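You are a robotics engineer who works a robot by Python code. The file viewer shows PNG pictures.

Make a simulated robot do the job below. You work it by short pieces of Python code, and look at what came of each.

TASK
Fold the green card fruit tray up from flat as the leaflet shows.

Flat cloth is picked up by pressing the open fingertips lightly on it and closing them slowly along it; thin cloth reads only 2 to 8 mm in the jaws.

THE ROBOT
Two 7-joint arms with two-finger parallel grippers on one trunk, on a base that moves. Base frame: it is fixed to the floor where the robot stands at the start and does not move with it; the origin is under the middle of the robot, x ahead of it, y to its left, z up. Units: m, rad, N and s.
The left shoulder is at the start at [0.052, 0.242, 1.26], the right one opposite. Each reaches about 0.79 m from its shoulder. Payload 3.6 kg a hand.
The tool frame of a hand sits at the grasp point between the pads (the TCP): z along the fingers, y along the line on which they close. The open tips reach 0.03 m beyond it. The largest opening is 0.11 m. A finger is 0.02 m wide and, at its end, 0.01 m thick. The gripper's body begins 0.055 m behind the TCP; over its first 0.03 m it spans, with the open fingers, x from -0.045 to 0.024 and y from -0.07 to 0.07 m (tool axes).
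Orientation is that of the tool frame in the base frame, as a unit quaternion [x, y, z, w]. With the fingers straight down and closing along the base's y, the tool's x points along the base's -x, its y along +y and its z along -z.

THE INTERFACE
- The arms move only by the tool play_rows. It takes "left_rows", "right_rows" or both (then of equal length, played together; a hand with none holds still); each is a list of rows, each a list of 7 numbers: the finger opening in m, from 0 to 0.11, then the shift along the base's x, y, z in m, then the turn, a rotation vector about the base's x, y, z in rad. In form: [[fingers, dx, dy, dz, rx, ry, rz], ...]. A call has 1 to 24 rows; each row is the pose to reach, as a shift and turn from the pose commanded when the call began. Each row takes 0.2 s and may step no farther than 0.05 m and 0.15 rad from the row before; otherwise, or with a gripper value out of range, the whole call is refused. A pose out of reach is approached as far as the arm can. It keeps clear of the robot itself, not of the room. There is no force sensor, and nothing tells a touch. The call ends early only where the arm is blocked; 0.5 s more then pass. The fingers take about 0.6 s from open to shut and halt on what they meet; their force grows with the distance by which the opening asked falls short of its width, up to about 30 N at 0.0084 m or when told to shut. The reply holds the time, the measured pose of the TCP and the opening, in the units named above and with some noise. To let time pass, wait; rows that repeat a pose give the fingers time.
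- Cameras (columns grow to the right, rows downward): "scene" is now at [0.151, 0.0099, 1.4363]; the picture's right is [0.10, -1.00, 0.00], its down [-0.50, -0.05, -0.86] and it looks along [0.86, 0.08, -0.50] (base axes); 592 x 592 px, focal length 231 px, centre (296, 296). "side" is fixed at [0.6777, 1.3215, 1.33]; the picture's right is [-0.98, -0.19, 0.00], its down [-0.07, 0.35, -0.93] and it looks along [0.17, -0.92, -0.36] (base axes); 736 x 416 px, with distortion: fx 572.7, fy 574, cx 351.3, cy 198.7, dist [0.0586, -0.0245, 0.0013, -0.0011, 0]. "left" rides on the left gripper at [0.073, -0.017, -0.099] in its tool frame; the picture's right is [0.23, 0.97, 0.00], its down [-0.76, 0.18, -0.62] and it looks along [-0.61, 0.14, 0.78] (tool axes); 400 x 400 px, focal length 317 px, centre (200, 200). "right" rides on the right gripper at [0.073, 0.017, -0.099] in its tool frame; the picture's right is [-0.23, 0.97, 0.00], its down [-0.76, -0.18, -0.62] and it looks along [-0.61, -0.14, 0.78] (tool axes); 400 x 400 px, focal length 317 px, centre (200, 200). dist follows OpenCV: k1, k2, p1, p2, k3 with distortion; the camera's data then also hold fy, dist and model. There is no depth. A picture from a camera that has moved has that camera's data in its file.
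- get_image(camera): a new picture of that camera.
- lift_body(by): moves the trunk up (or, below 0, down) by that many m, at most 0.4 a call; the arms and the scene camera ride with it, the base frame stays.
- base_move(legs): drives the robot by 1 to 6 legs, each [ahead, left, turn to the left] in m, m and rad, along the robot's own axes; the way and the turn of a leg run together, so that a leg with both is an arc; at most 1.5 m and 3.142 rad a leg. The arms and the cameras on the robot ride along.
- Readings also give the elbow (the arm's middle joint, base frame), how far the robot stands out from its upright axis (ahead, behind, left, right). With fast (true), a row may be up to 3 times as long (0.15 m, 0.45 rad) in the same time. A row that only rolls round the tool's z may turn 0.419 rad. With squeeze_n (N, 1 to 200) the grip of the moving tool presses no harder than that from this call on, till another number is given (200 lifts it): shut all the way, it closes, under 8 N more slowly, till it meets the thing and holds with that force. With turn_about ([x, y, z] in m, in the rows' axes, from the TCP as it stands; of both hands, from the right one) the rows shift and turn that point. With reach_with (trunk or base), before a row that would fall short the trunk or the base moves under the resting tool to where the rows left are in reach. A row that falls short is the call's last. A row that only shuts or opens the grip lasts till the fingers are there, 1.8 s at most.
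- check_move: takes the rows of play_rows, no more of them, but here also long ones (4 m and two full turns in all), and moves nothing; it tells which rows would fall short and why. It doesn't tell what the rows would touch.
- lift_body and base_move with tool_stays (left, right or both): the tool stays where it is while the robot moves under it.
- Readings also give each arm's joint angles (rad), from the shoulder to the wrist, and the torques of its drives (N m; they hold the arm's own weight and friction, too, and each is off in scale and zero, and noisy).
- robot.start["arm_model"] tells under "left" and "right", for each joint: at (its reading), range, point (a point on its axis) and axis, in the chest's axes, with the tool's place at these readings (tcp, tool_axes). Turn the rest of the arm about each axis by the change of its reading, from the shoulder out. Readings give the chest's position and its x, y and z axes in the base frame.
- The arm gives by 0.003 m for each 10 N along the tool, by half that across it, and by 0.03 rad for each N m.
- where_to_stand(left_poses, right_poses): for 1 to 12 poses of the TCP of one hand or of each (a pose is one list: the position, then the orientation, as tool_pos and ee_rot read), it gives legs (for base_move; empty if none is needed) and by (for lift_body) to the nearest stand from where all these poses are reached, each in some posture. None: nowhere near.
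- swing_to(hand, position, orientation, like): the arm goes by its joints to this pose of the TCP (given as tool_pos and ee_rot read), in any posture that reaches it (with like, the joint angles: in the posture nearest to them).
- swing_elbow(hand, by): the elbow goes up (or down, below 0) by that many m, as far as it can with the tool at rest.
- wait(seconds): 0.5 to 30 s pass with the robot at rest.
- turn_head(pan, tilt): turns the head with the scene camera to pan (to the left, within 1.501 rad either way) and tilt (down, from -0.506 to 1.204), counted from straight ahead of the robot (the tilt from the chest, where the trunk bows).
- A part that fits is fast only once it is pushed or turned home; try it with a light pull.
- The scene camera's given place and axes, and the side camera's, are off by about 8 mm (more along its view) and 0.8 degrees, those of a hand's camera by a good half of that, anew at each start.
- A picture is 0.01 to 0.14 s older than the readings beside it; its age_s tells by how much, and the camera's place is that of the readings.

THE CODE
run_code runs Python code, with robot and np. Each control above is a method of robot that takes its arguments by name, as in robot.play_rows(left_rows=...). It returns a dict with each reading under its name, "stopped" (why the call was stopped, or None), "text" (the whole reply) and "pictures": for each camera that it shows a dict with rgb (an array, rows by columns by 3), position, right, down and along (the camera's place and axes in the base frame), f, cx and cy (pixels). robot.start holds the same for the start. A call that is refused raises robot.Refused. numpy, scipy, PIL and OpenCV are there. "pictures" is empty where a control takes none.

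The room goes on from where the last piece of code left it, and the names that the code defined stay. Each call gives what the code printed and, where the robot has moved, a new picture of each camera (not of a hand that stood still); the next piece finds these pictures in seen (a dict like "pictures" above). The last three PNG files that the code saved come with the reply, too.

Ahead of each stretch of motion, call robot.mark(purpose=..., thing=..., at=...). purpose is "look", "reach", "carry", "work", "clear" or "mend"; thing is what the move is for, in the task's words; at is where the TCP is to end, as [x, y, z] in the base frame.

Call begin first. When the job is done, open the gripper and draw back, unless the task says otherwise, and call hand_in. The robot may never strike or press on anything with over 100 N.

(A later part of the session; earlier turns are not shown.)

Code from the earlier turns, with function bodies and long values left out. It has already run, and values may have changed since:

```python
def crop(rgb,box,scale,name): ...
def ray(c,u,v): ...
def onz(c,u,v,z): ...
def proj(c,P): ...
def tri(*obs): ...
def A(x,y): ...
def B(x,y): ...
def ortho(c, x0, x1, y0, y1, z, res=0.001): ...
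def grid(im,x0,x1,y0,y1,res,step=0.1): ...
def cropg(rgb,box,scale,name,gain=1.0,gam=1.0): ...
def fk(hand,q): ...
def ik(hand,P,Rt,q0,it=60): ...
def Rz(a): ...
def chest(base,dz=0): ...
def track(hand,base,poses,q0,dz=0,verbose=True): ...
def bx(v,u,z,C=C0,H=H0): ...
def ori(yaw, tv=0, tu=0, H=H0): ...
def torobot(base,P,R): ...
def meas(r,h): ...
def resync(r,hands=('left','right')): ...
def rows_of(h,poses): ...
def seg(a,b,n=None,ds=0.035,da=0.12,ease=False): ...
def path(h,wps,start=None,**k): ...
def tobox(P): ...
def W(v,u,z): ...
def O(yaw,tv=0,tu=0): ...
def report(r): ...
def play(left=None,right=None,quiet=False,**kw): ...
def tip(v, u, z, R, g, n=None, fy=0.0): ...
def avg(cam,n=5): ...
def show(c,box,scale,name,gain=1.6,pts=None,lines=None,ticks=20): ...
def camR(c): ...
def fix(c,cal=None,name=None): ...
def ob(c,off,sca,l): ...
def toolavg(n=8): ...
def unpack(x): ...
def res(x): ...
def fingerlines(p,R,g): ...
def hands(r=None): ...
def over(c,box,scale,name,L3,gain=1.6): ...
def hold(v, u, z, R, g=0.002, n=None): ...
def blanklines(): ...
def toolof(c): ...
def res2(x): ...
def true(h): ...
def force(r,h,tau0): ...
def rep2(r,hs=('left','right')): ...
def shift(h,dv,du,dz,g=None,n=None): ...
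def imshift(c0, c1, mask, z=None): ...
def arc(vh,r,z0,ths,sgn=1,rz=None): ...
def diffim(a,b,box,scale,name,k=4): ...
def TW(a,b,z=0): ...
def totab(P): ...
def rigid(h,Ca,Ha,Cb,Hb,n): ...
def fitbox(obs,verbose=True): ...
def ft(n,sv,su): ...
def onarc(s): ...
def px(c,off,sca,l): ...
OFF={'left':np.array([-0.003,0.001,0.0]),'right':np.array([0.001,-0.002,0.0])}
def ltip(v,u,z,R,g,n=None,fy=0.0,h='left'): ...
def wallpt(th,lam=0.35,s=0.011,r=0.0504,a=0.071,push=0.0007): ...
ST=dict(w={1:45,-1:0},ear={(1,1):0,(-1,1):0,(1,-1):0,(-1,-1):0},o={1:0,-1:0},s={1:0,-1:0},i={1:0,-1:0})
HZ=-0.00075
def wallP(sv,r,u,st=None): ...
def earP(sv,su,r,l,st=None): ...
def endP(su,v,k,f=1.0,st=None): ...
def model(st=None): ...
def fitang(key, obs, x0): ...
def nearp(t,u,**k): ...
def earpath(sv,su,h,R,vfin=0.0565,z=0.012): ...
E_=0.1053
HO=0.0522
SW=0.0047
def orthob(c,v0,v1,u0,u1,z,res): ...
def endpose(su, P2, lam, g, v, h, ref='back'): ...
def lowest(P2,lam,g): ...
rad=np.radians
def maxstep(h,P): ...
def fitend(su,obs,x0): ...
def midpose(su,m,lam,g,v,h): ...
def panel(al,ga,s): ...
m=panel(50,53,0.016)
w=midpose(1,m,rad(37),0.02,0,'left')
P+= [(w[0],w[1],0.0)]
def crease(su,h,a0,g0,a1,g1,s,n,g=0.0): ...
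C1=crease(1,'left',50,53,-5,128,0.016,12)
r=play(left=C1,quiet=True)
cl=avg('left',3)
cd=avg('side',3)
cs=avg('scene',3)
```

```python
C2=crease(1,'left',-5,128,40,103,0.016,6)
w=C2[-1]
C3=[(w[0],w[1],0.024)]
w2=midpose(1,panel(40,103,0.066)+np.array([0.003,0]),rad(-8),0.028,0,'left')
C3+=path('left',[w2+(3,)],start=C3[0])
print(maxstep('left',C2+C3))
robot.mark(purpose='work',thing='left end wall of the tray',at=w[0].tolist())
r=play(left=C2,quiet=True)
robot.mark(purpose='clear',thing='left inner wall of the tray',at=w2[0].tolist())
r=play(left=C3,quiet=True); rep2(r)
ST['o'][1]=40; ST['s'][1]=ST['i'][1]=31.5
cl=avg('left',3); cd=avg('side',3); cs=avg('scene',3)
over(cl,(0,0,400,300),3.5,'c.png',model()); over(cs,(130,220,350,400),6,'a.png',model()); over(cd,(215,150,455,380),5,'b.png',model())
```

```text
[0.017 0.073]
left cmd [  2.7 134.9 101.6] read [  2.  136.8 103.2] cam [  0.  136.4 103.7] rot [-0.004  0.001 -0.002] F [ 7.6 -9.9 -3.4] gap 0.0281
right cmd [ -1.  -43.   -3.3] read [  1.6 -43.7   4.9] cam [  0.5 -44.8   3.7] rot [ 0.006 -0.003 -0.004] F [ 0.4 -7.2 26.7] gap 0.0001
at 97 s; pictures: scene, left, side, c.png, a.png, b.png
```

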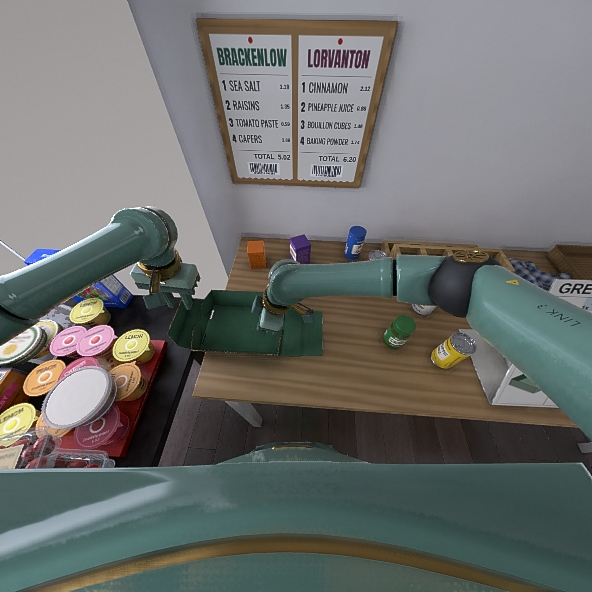

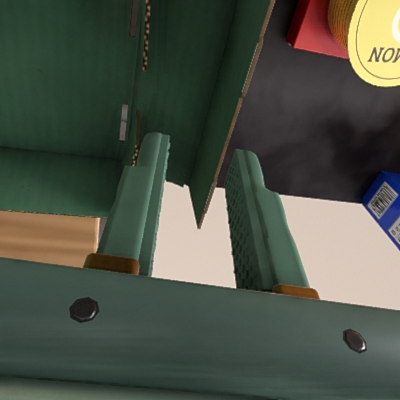

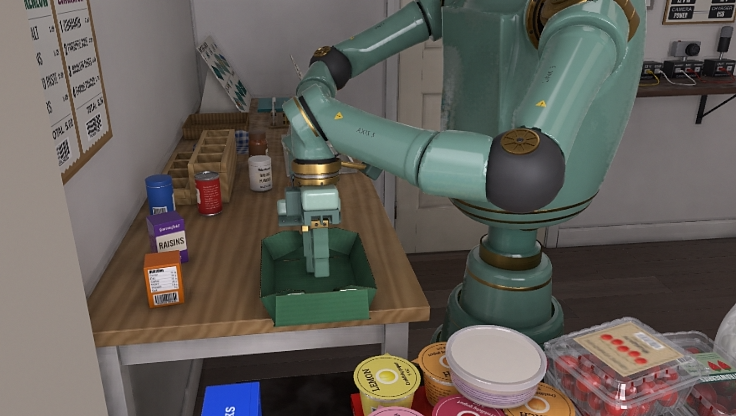

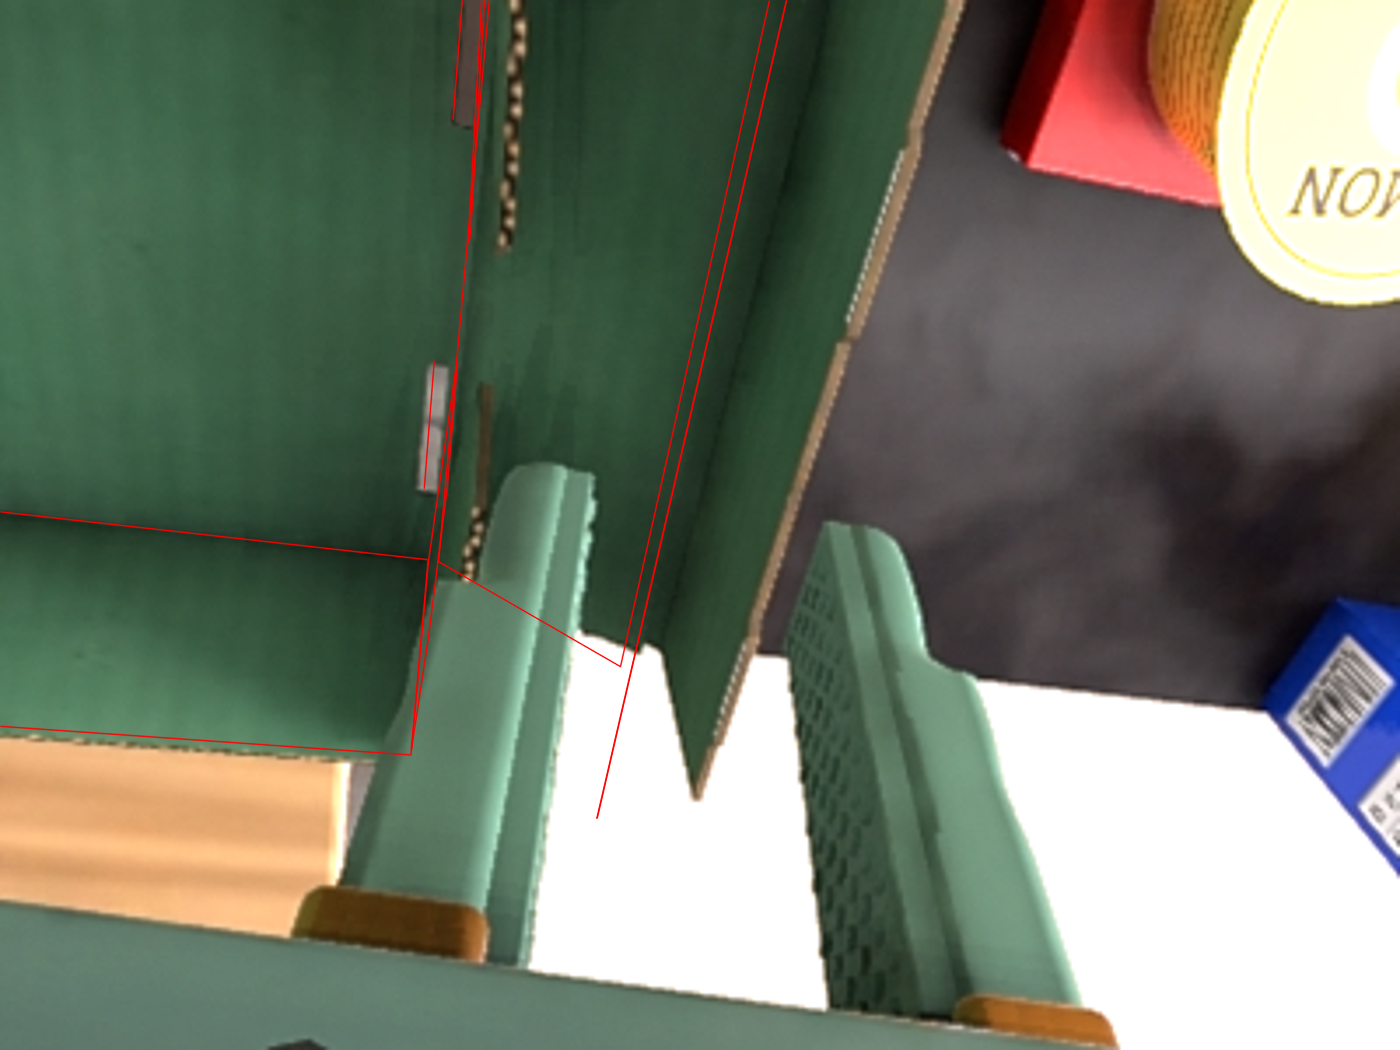

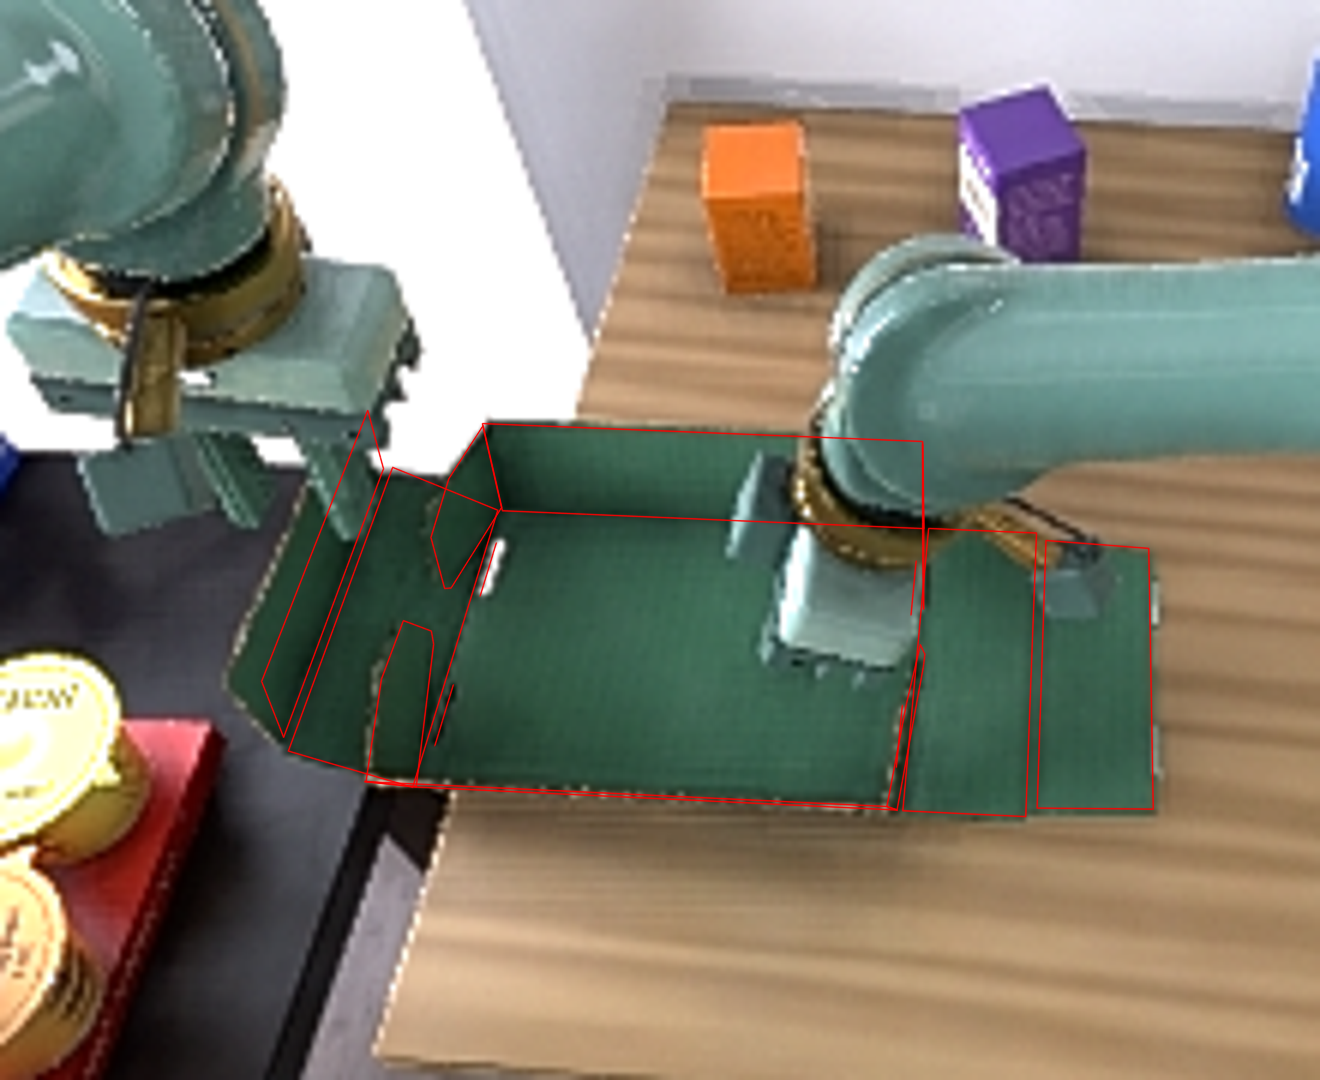

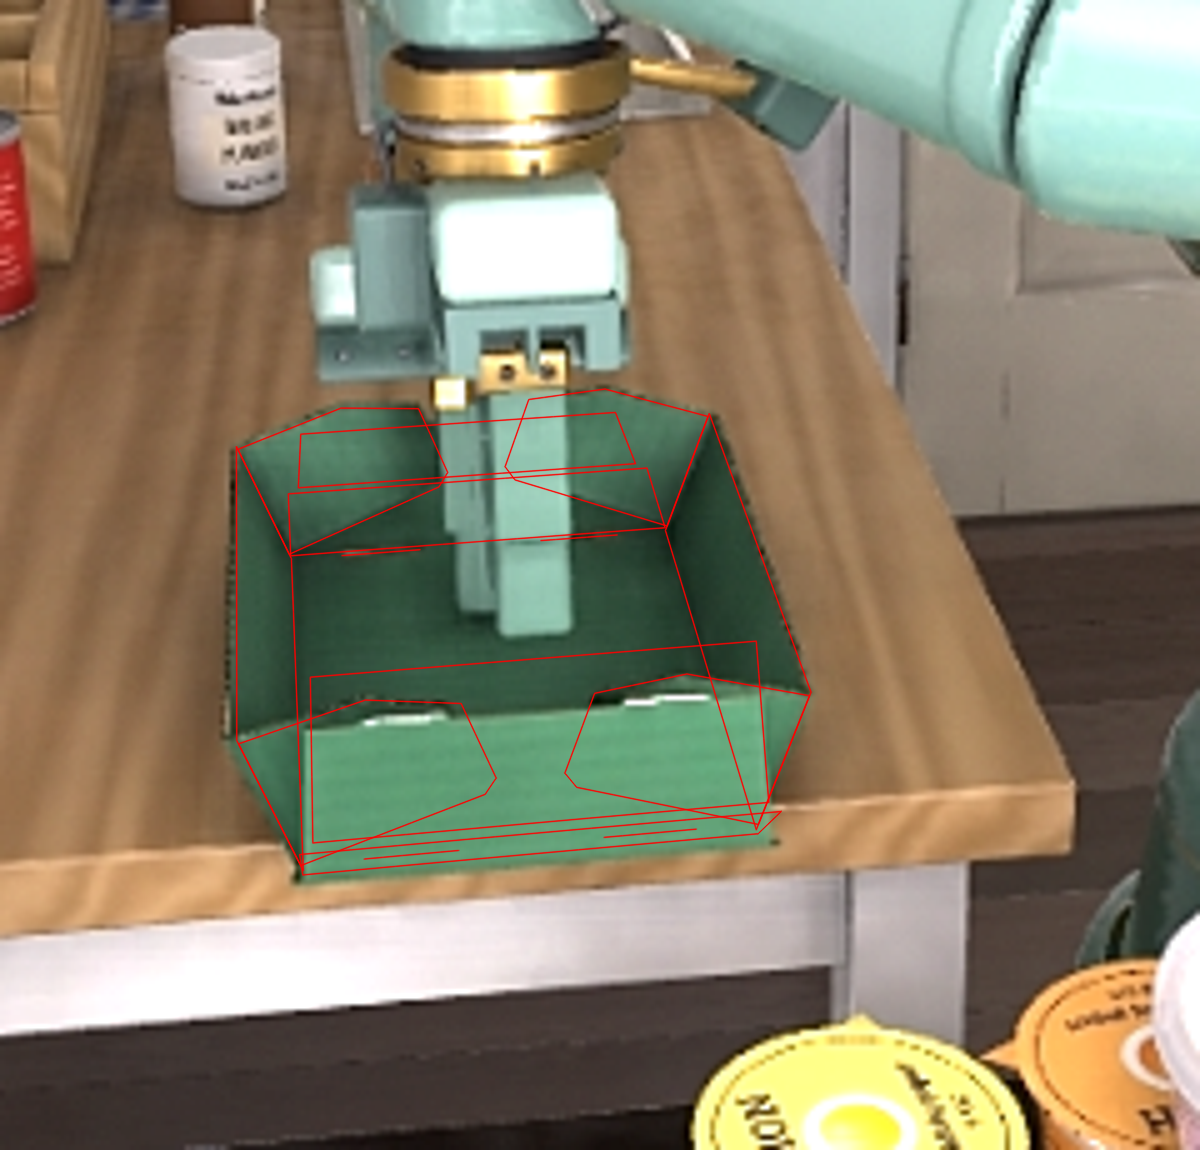

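```python
obs=[(cl,(0.065,2,1),199.4,228),(cl,(0.071,0,1),183.1,186.6),(cl,(0.067,1,1),189.1,185.7),(cd,(0.065,2,1),276.2,296),(cd,(-0.065,2,1),368,288.8),(cd,(0.071,0,1),274.2,326),(cd,(-0.071,0,1),370.6,318.4),(cs,(-0.065,2,1),167.7,334.3)]
fitend(1,obs,[33,58])
print([np.round(np.array(endP(1,0,k))*1000,1) for k in range(3)])
over(cl,(0,0,400,300),3.5,'c.png',model())
```

```text
[30.6 57. ] [-0.3  0.5 -0.4 -1.2 -1.9 -1.   1.3  0.1  0.4 -0.3  1.   0.9  1.1 -0.3 -1.2  0. ]
[array([  0. , 150.3,  25.8]), array([  0. , 152.7,  29.8]), array([  0. , 154.8,  79.1])]
at 97 s; pictures: c.png
```

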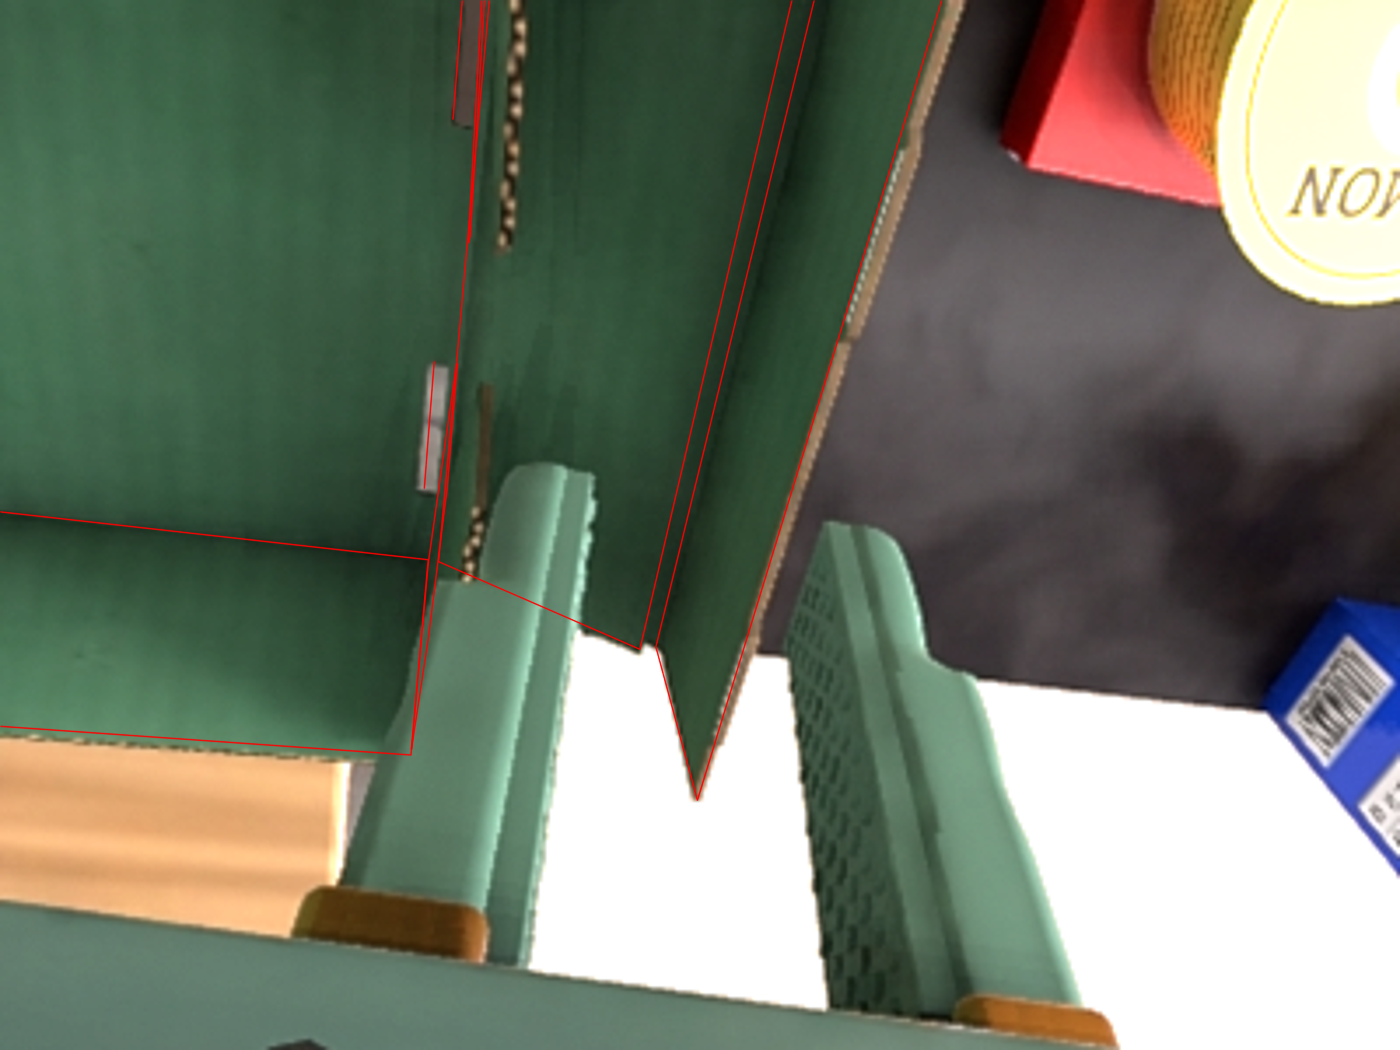

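```python
from scipy.optimize import brentq
def uv(a): return np.array([np.cos(rad(a)),np.sin(rad(a))])
def P2of(al,ga,d): return panel(al,ga,d)+0.00075*uv(ga-90)
def gapfor(al,P2,lam):
    # gap at which the outer pad touches the outer wall (tip on its face, or pad on its top edge)
    y=np.array([np.cos(rad(lam)),-np.sin(rad(lam))]); n=uv(al-90); E=np.array([E_,HZ])
    g1=(0.00075-(P2-E)@n)/(y@n); r=(P2+g1*y-E)@uv(al)
    T=E+HO*uv(al)+0.00075*n; g2=(T-P2)@y
    return (g1,r) if (90-lam)<=al else (g2,HO)
for al,ga,lam in [(45,130,50),(54,145,51),(60,155,48),(65,165,42),(70,175,34),(74,185,26),(77,195,18),(80,205,11),(83,217,5),(86,230,1),(88,243,0),(89.5,256,0),(90,270,0)]:
    P2=P2of(al,ga,0.032); g,r=gapfor(al,P2,lam)
    h2=panel(al,ga,0); ez=h2[1]+(h2[0]-0.105)*np.tan(rad(180-ga))-0.00075 if ga<230 else 0
    print(al,ga,lam,'P2',np.round(P2*1000,1),'g',round(g*1000,1),'r',round(r*1000,1),'z at ear',round(ez*1000,1),lowest(P2-0.01*np.array([np.cos(rad(lam)),-np.sin(rad(lam))]),rad(lam),g)[4:])
```

```text
45 130 50 P2 [122.4  65.9] g 35.9 r 56.1 z at ear 84.7 ('body', array([244.,  53.]), 'wrist', array([302., 194.]))
54 145 51 P2 [109.4  65.1] g 37.4 r 46.0 z at ear 66.5 ('body', array([231.,  50.]), 'wrist', array([292., 189.]))
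60 155 48 P2 [101.3  63.1] g 38.0 r 41.6 z at ear 59.8 ('body', array([224.,  54.]), 'wrist', array([278., 196.]))
65 165 42 P2 [94.7 59.8] g 37.6 r 39.4 z at ear 55.5 ('body', array([218.,  64.]), 'wrist', array([256., 211.]))
70 175 34 P2 [88.8 55.8] g 36.7 r 38.6 z at ear 52.9 ('body', array([210.,  77.]), 'wrist', array([227., 228.]))
74 185 26 P2 [84.8 51. ] g 35.3 r 38.0 z at ear 51.3 ('body', array([201.,  89.]), 'wrist', array([197., 241.]))
77 195 18 P2 [82.6 45.8] g 33.5 r 37.3 z at ear 50.3 ('body', array([191., 100.]), 'wrist', array([166., 250.]))
80 205 11 P2 [81.3 40.7] g 31.6 r 36.1 z at ear 50.1 ('body', array([182., 108.]), 'wrist', array([139., 254.]))
83 217 5 P2 [81.6 34.8] g 29.3 r 52.2 z at ear 50.7 ('body', array([173., 112.]), 'wrist', array([115., 253.]))
86 230 1 P2 [83.4 29.1] g 25.9 r 52.2 z at ear 0 ('body', array([168., 113.]), 'wrist', array([100., 249.]))
88 243 0 P2 [87.4 24.4] g 20.5 r 52.2 z at ear 0 ('body', array([168., 109.]), 'wrist', array([ 98., 244.]))
89.5 256 0 P2 [92.6 21.2] g 13.9 r 52.2 z at ear 0 ('body', array([170., 106.]), 'wrist', array([100., 241.]))
90 270 0 P2 [99.9 19.5] g 6.2 r 20.2 z at ear 0 ('body', array([173., 104.]), 'wrist', array([103., 239.]))
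at 97 s; pictures: none, as the robot has not moved
```

```python
def ep(su,h,P2,lam,g,ref='pad',n=None,v=0.0):
    w=endpose(su,P2,rad(lam),g,v,h,ref); return w+((n,) if n else ())
G=0.036
wps=[ep(1,'left',(0.166,0.089),14,G,'back',3),ep(1,'left',(0.160,0.072),29,G,'back',2)]
A1=path('left',wps)
wps=[ep(1,'left',P2of(33,98,0.041),35,G,'back',1),ep(1,'left',P2of(36,108,0.0415),41,G,'back',1),ep(1,'left',P2of(40,119,0.042),46,G,'back',1),
     ep(1,'left',P2of(45,130,0.032),50,G,'pad',1),ep(1,'left',P2of(50,138,0.032),51,G,'pad',1),ep(1,'left',P2of(55,146,0.032),50.5,G,'pad',1),ep(1,'left',P2of(60,155,0.032),48,G,'pad',1)]
A2=path('left',wps,start=A1[-1])
print(maxstep('left',A1+A2)); print(robot.check_move(left_rows=rows_of('left',A1+A2))['text'])
for p in A1+A2: print(np.round(tobox(p[0]+0.03*p[1][:,2])*1000,1))
robot.mark(purpose='reach',thing='outside of the left end flap',at=A1[-1][0].tolist())
r=play(left=A1,quiet=True)
robot.mark(purpose='work',thing='left end wall and inner wall',at=A2[-1][0].tolist())
r=play(left=A2,quiet=True); rep2(r)
ST['o'][1]=60; ST['s'][1]=ST['i'][1]=47.5
def look3(h='left',sb=(130,220,350,400),db=(215,150,455,380),ov=True):
    global cl,cd,cs
    cl=avg(h,3); cd=avg('side',3); cs=avg('scene',3)
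    M=model() if ov else []
    over(cl,(0,0,400,300),3.5,'c.png',M); over(cs,sb,6,'a.png',M); over(cd,db,5,'b.png',M)
look3()
```

```text
[0.024 0.131]
every row is in reach
[  2.7 154.3  94.6]
[  2.7 173.7  88.2]
[  2.7 193.2  82.2]
[  2.7 188.7  70.1]
[  2.7 184.5  58.4]
[  2.7 169.   56.6]
[  2.7 158.   55.7]
[  2.7 145.9  54.4]
[  2.7 134.   52.1]
[  2.7 126.6  51.9]
[  2.7 119.7  51.3]
[  2.7 113.3  49.8]
left cmd [  2.7 113.3  49.8] read [  1.4 113.2  49.7] cam [  0.8 113.1  49.5] rot [-0.004 -0.003 -0.005] F [ 20.2 -16.5 -11.1] gap 0.0362
right cmd [ -1.  -43.   -3.3] read [  1.5 -43.7   4.9] cam [  0.5 -44.8   3.6] rot [ 0.006 -0.003 -0.004] F [ 1.1 -5.  24.6] gap 0.0001
at 100 s; pictures: scene, left, side, c.png, a.png, b.png
```

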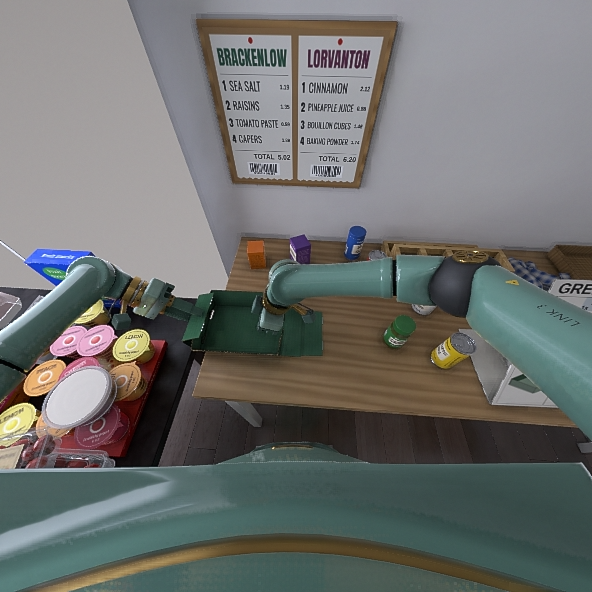

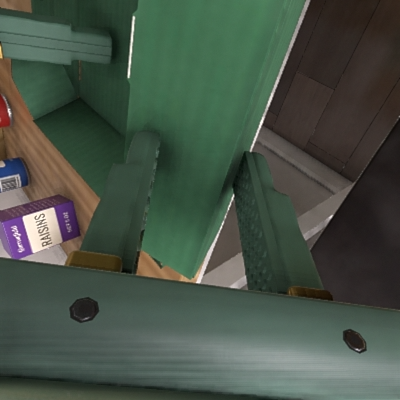

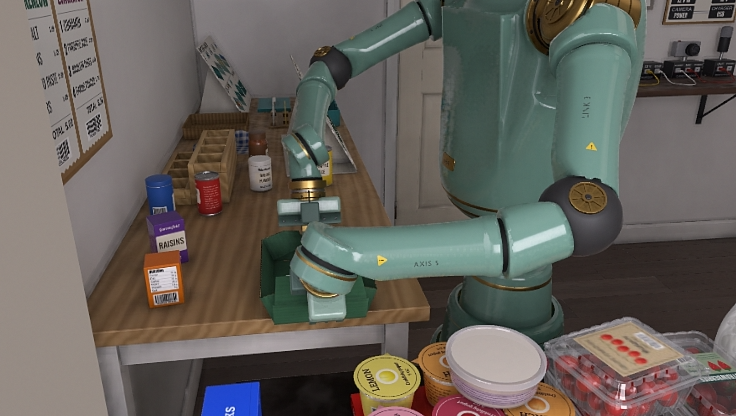

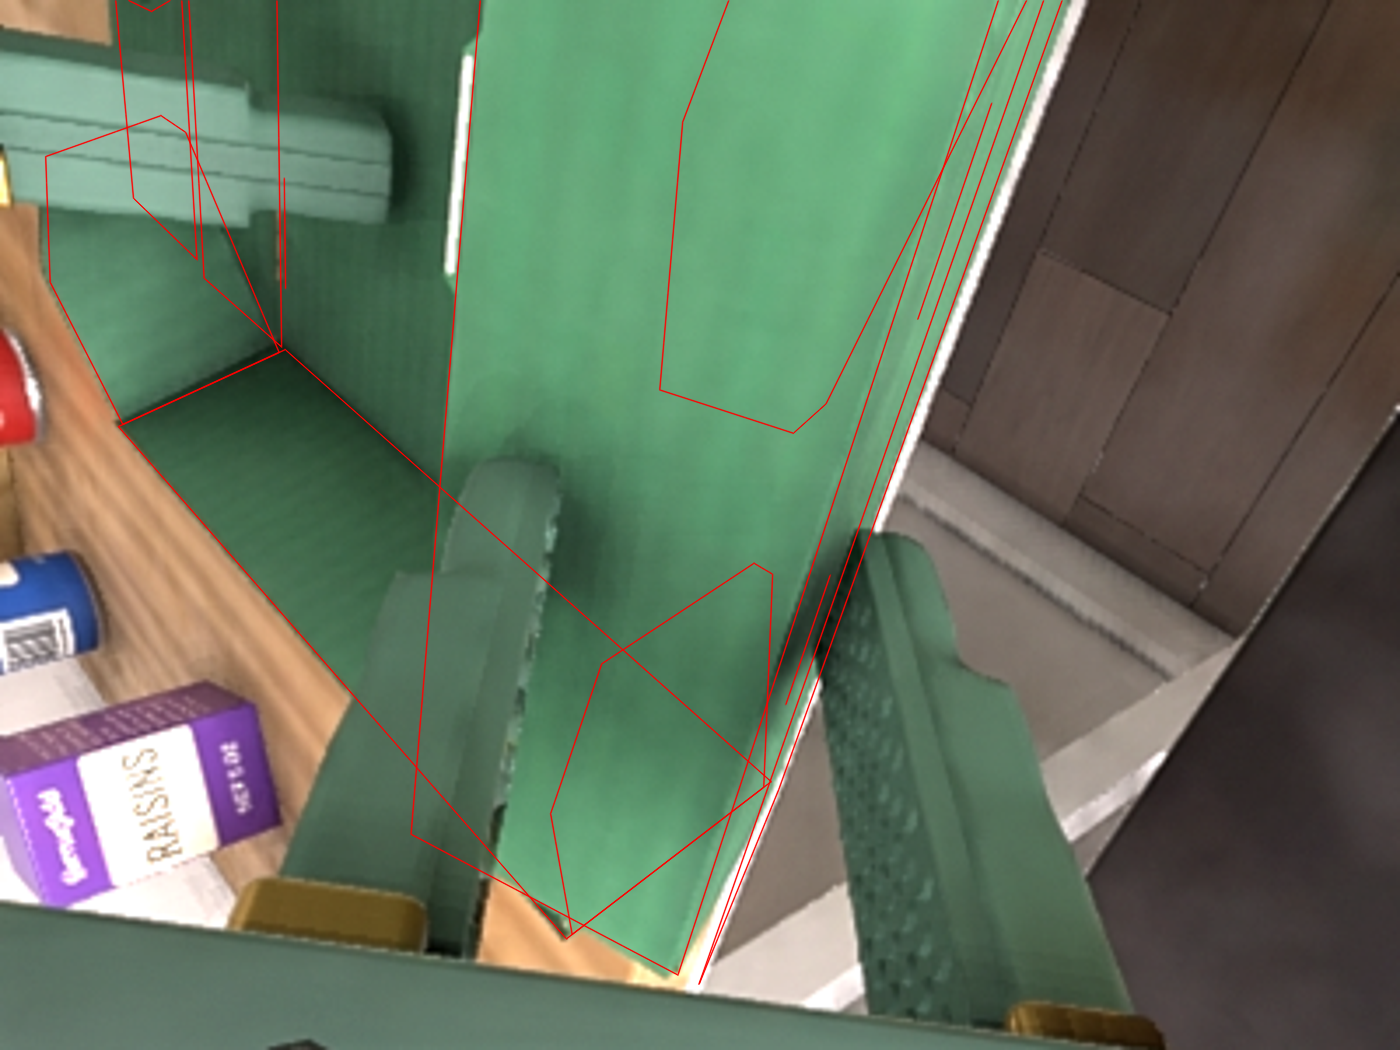

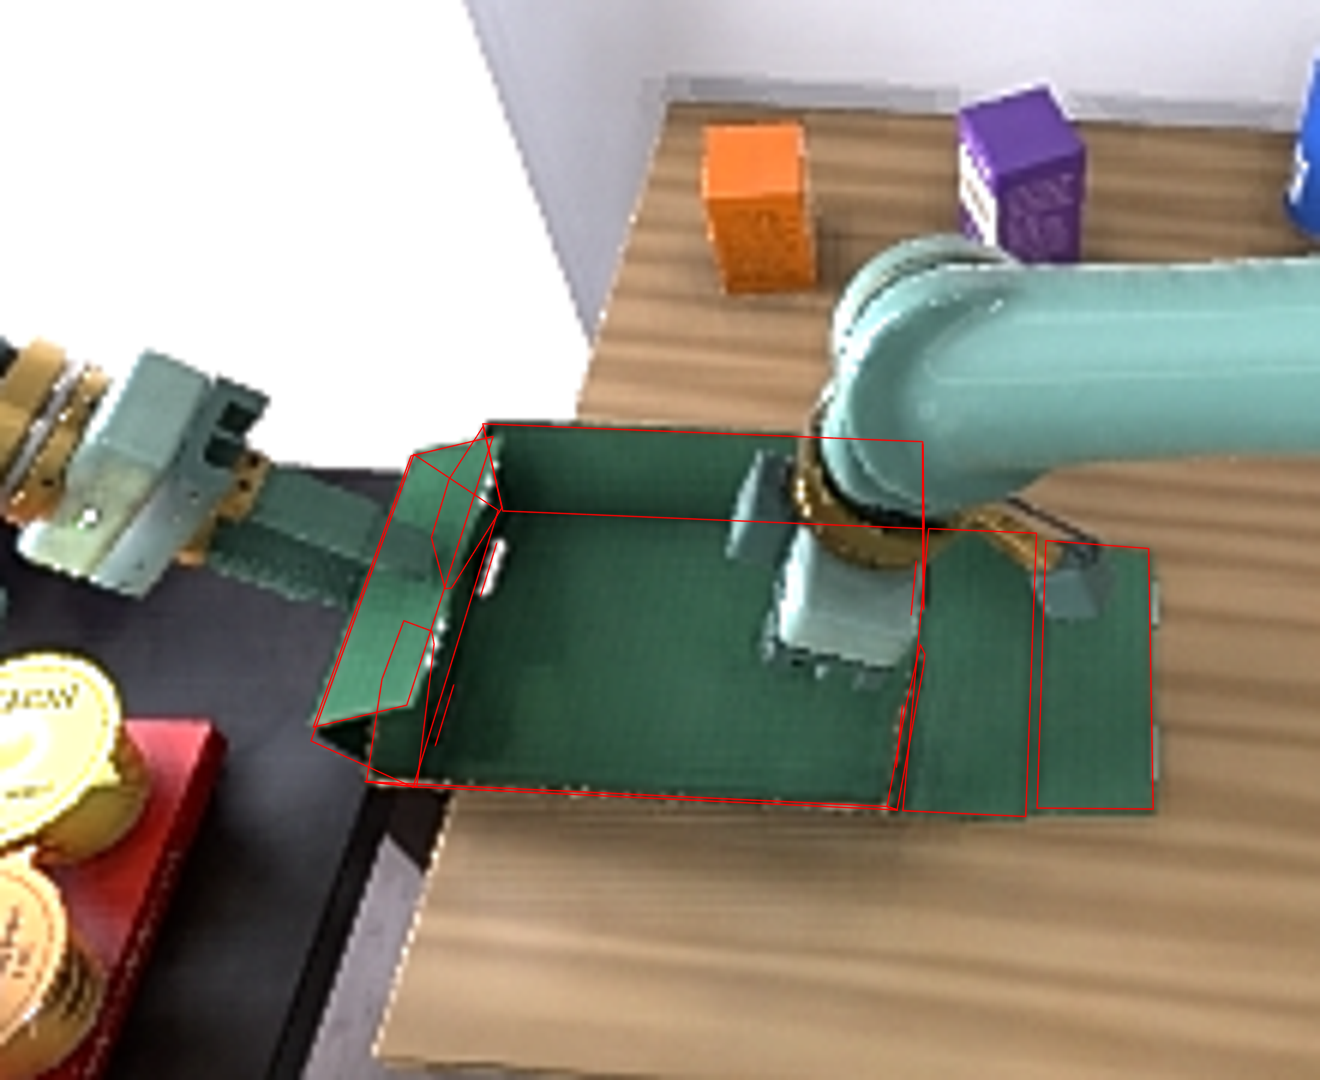

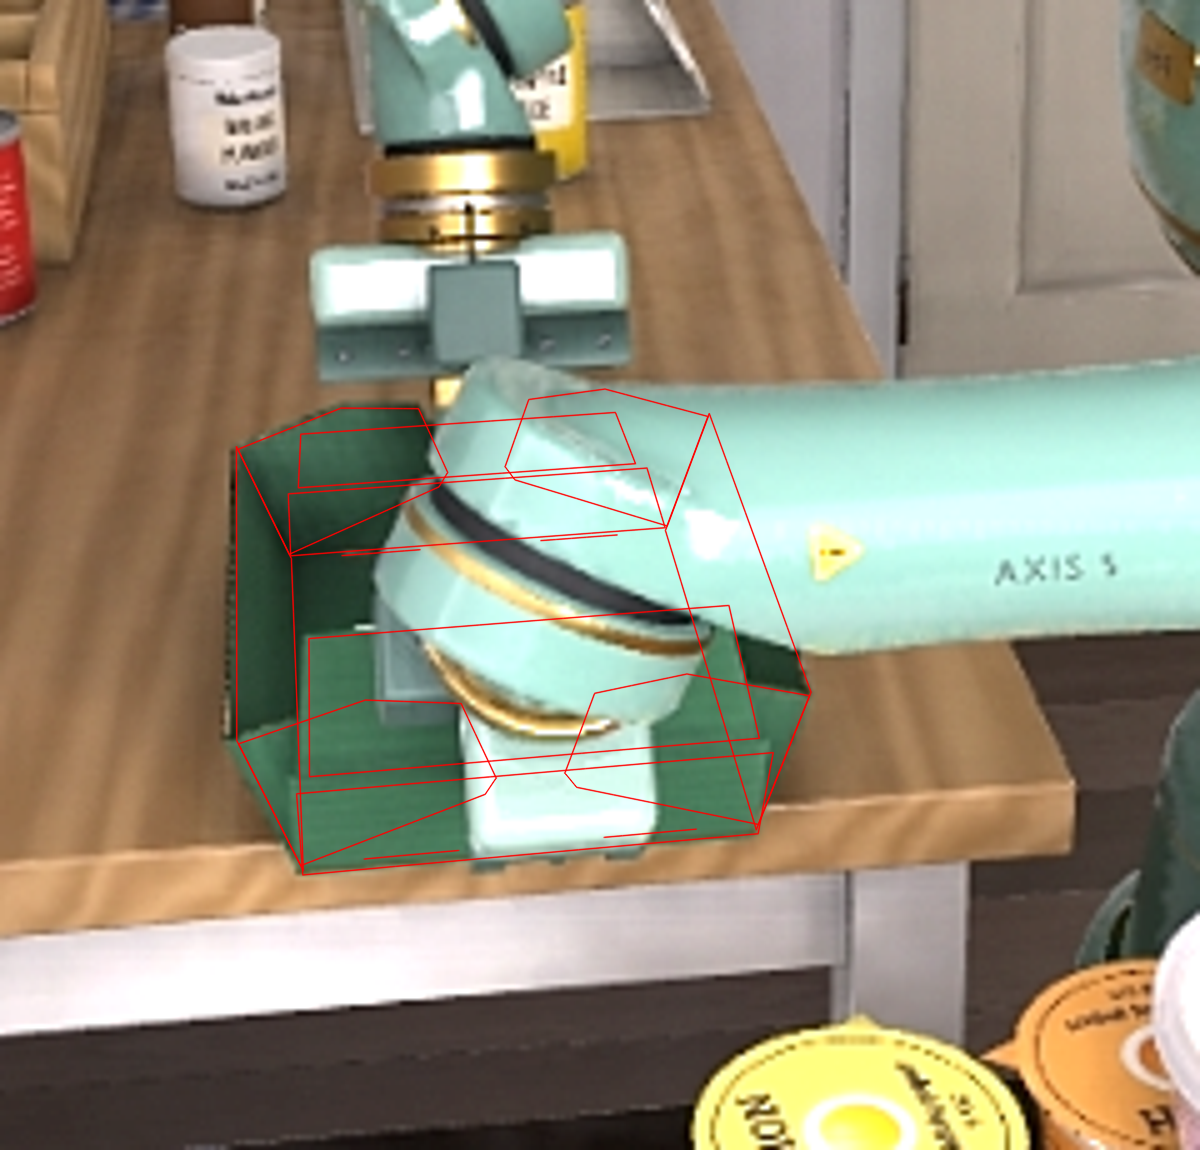

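```python
S2=[(65,165,42,.036),(70,175,34,.036),(74,185,26,.036),(77,195,18,.0325),(80,205,11,.0325),(83,217,5,.0285)]
A3=[ep(1,'left',P2of(a,g,0.032),l,gp) for a,g,l,gp in S2]
print(maxstep('left',A3))
robot.mark(purpose='work',thing='left inner wall, rolled over the ears',at=A3[-1][0].tolist())
r=play(left=A3,quiet=True); rep2(r)
ST['o'][1]=83; ST['s'][1]=ST['i'][1]=67; ST['w']={1:87,-1:87}
look3()
```

```text
[0.008 0.14 ]
left cmd [ 2.7 95.8 33.5] read [ 1.7 87.3 49.2] cam [ 1.  87.9 48.9] rot [-0.043 -0.002 -0.009] F [  5.2 -23.1  27.2] gap 0.0333
right cmd [ -1.  -43.   -3.3] read [  1.5 -43.4   4.9] cam [  0.7 -44.5   2. ] rot [ 0.012 -0.011 -0.007] F [ 4.7  0.6 20.7] gap 0.0001
at 102 s; pictures: scene, left, side, c.png, a.png, b.png
```

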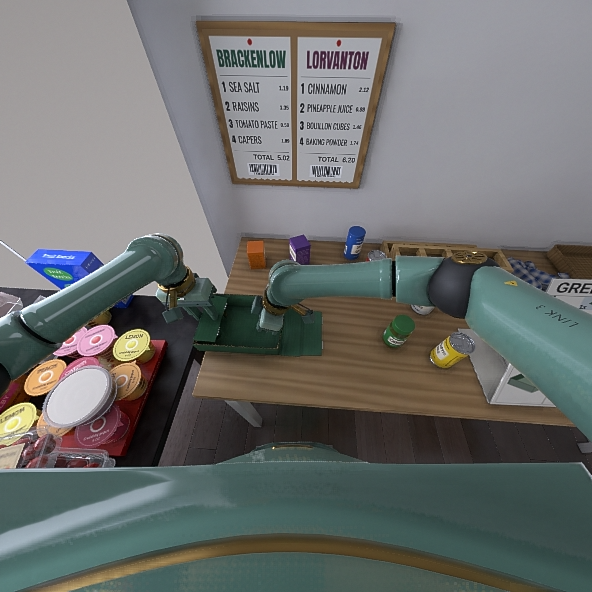

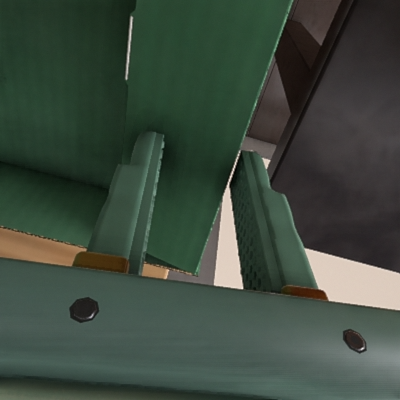

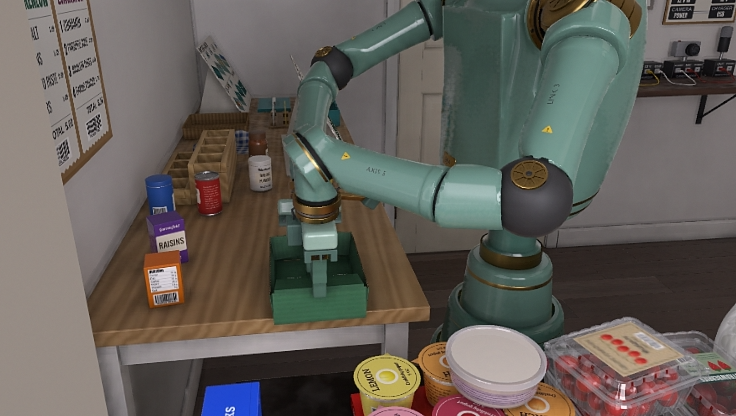

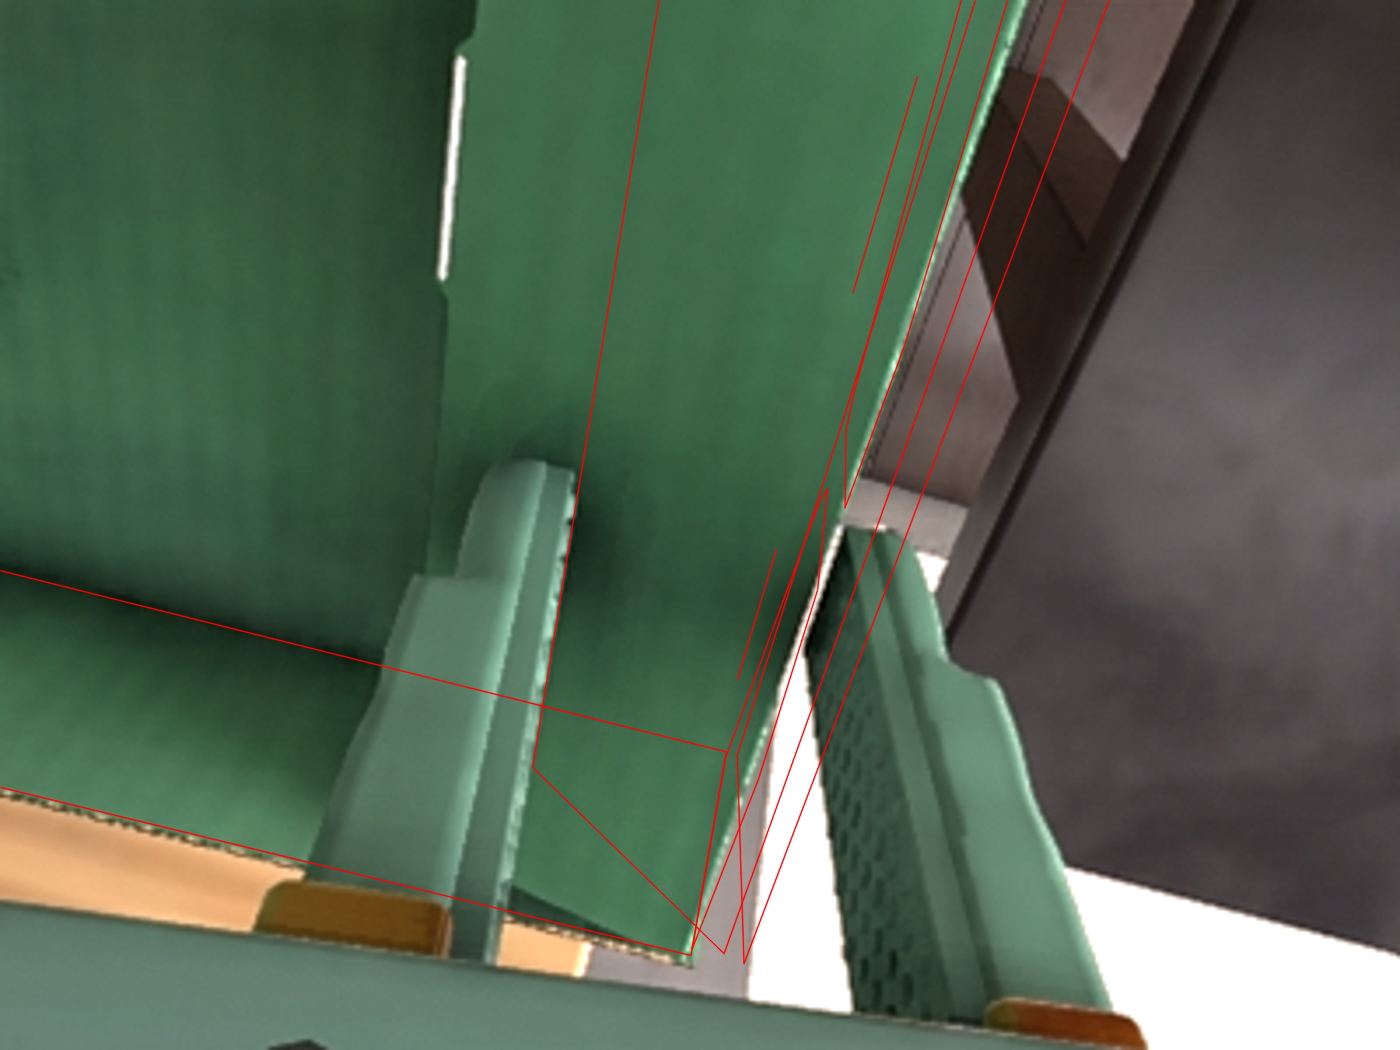

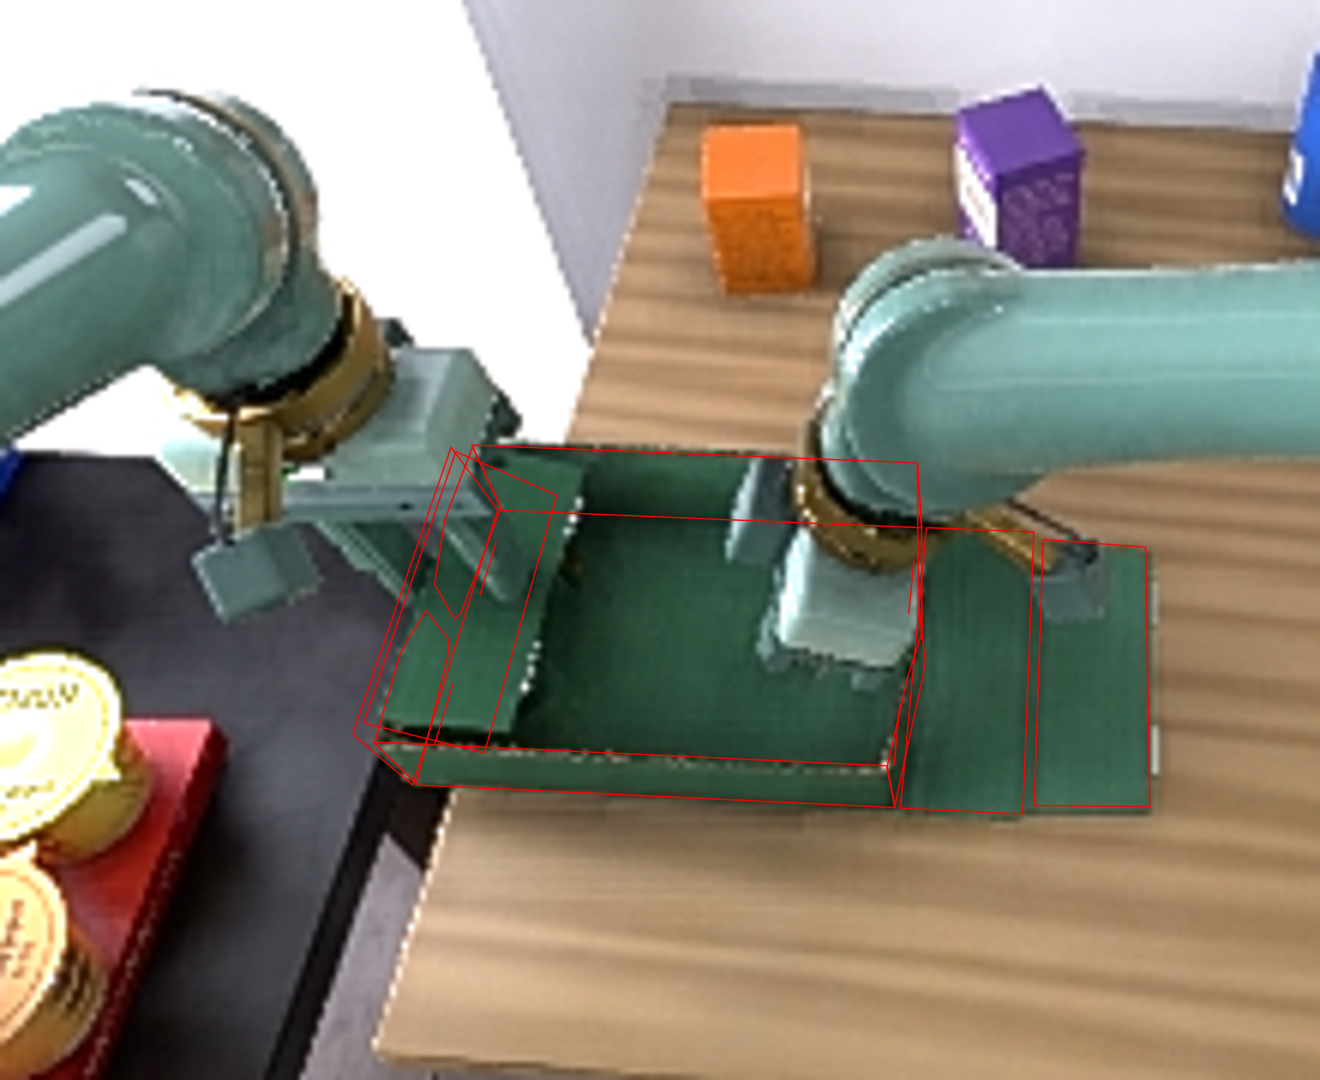

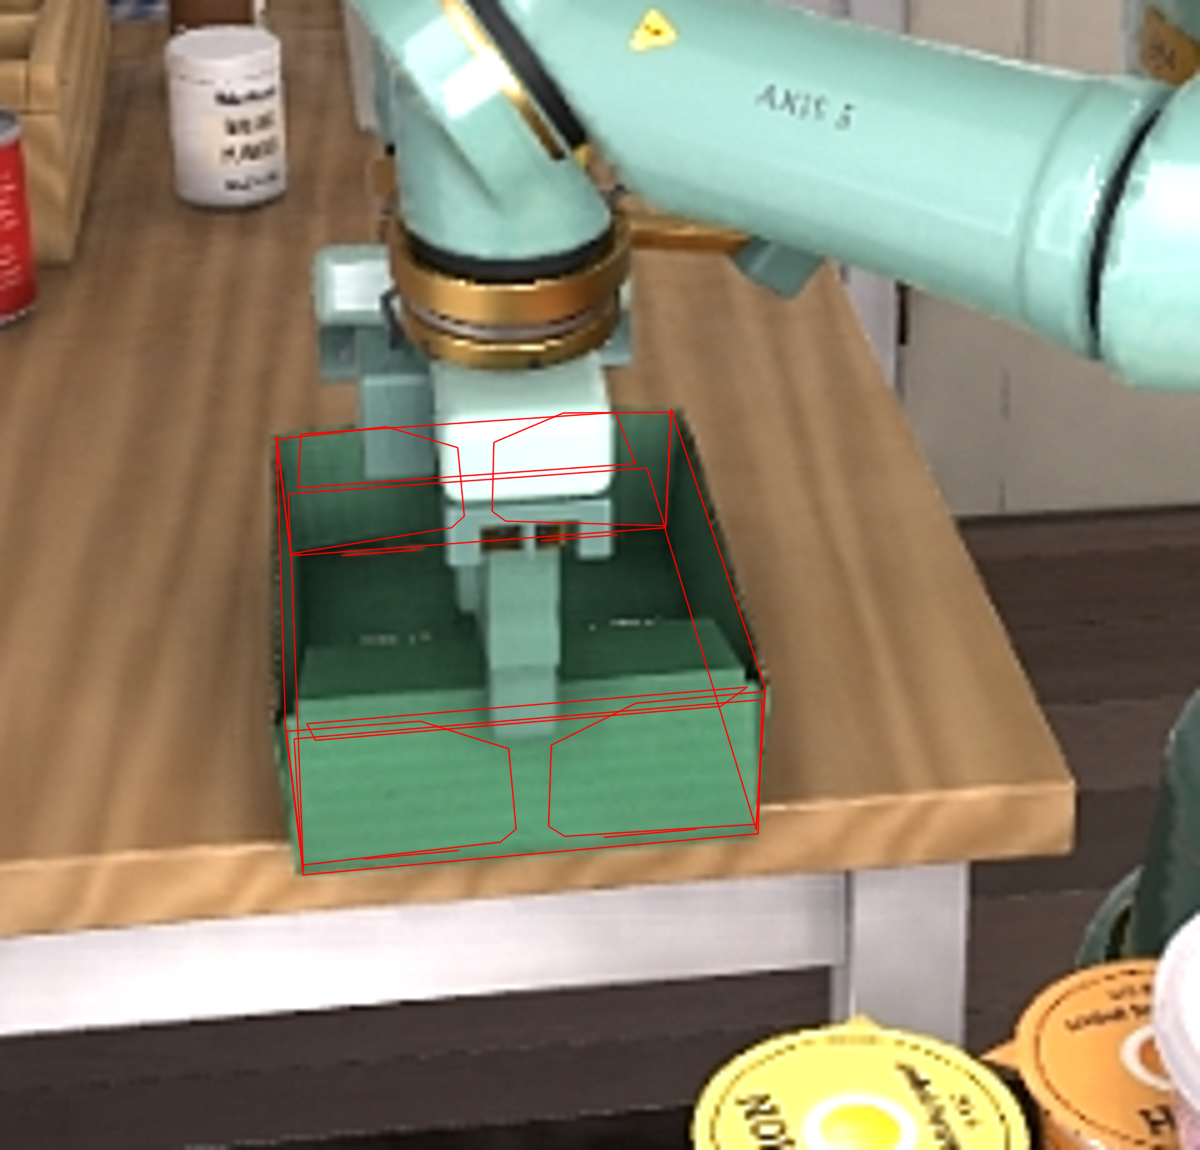

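```python
print(r['text'])
cr=avg('right',3)
show(cs,(180,280,260,370),12,'a.png',gain=2.2); show(cd,(255,255,385,335),10,'b.png',gain=2.0); show(cr,(0,0,400,400),2.5,'c.png',gain=2.0)
```

```text
time: 102.0
left_tool_pos: [0.8731, 0.564, 0.8995]
left_ee_rot: [-0.162, 0.985, -0.064, 0.012]
left_finger_gap: 0.0333
left_joint angles: [0.756, 0.737, -0.908, 1.756, 1.66, -1.894, 1.325]
left_joint torques: [1.97, 11.95, -1.46, -5.86, -3.59, -3.26, -0.03]
left_elbow: [0.5898, 0.674, 1.0817]
right_tool_pos: [0.9201, 0.4257, 0.8532]
right_ee_rot: [0.797, -0.572, -0.155, -0.118]
right_finger_gap: 0.0001
right_joint angles: [1.237, 0.11, -1.778, 1.332, 1.555, -1.005, 0.045]
right_joint torques: [7.97, 2.06, -0.86, 1.77, 0.33, -1.4, 0.01]
right_elbow: [0.9547, 0.0882, 1.1313]
left joints allow a turn about the tool's z of: [4.189, -1.571]
trunk travel left (down, up): [-0.378, 0.385]
robot x, y, heading: [0.5492, 0.191, 0.387]
stands out: [0.491, 0.285, 0.511, 0.317]
chest position: [0.5783, 0.199, 1.2661]
chest axes: [[0.9227, 0.3763, -0.0837], [-0.3774, 0.926, 0.0018], [0.0782, 0.0299, 0.9965]]
head pan, tilt: [0.0, 0.948]
at 102 s; pictures: a.png, b.png, c.png
```

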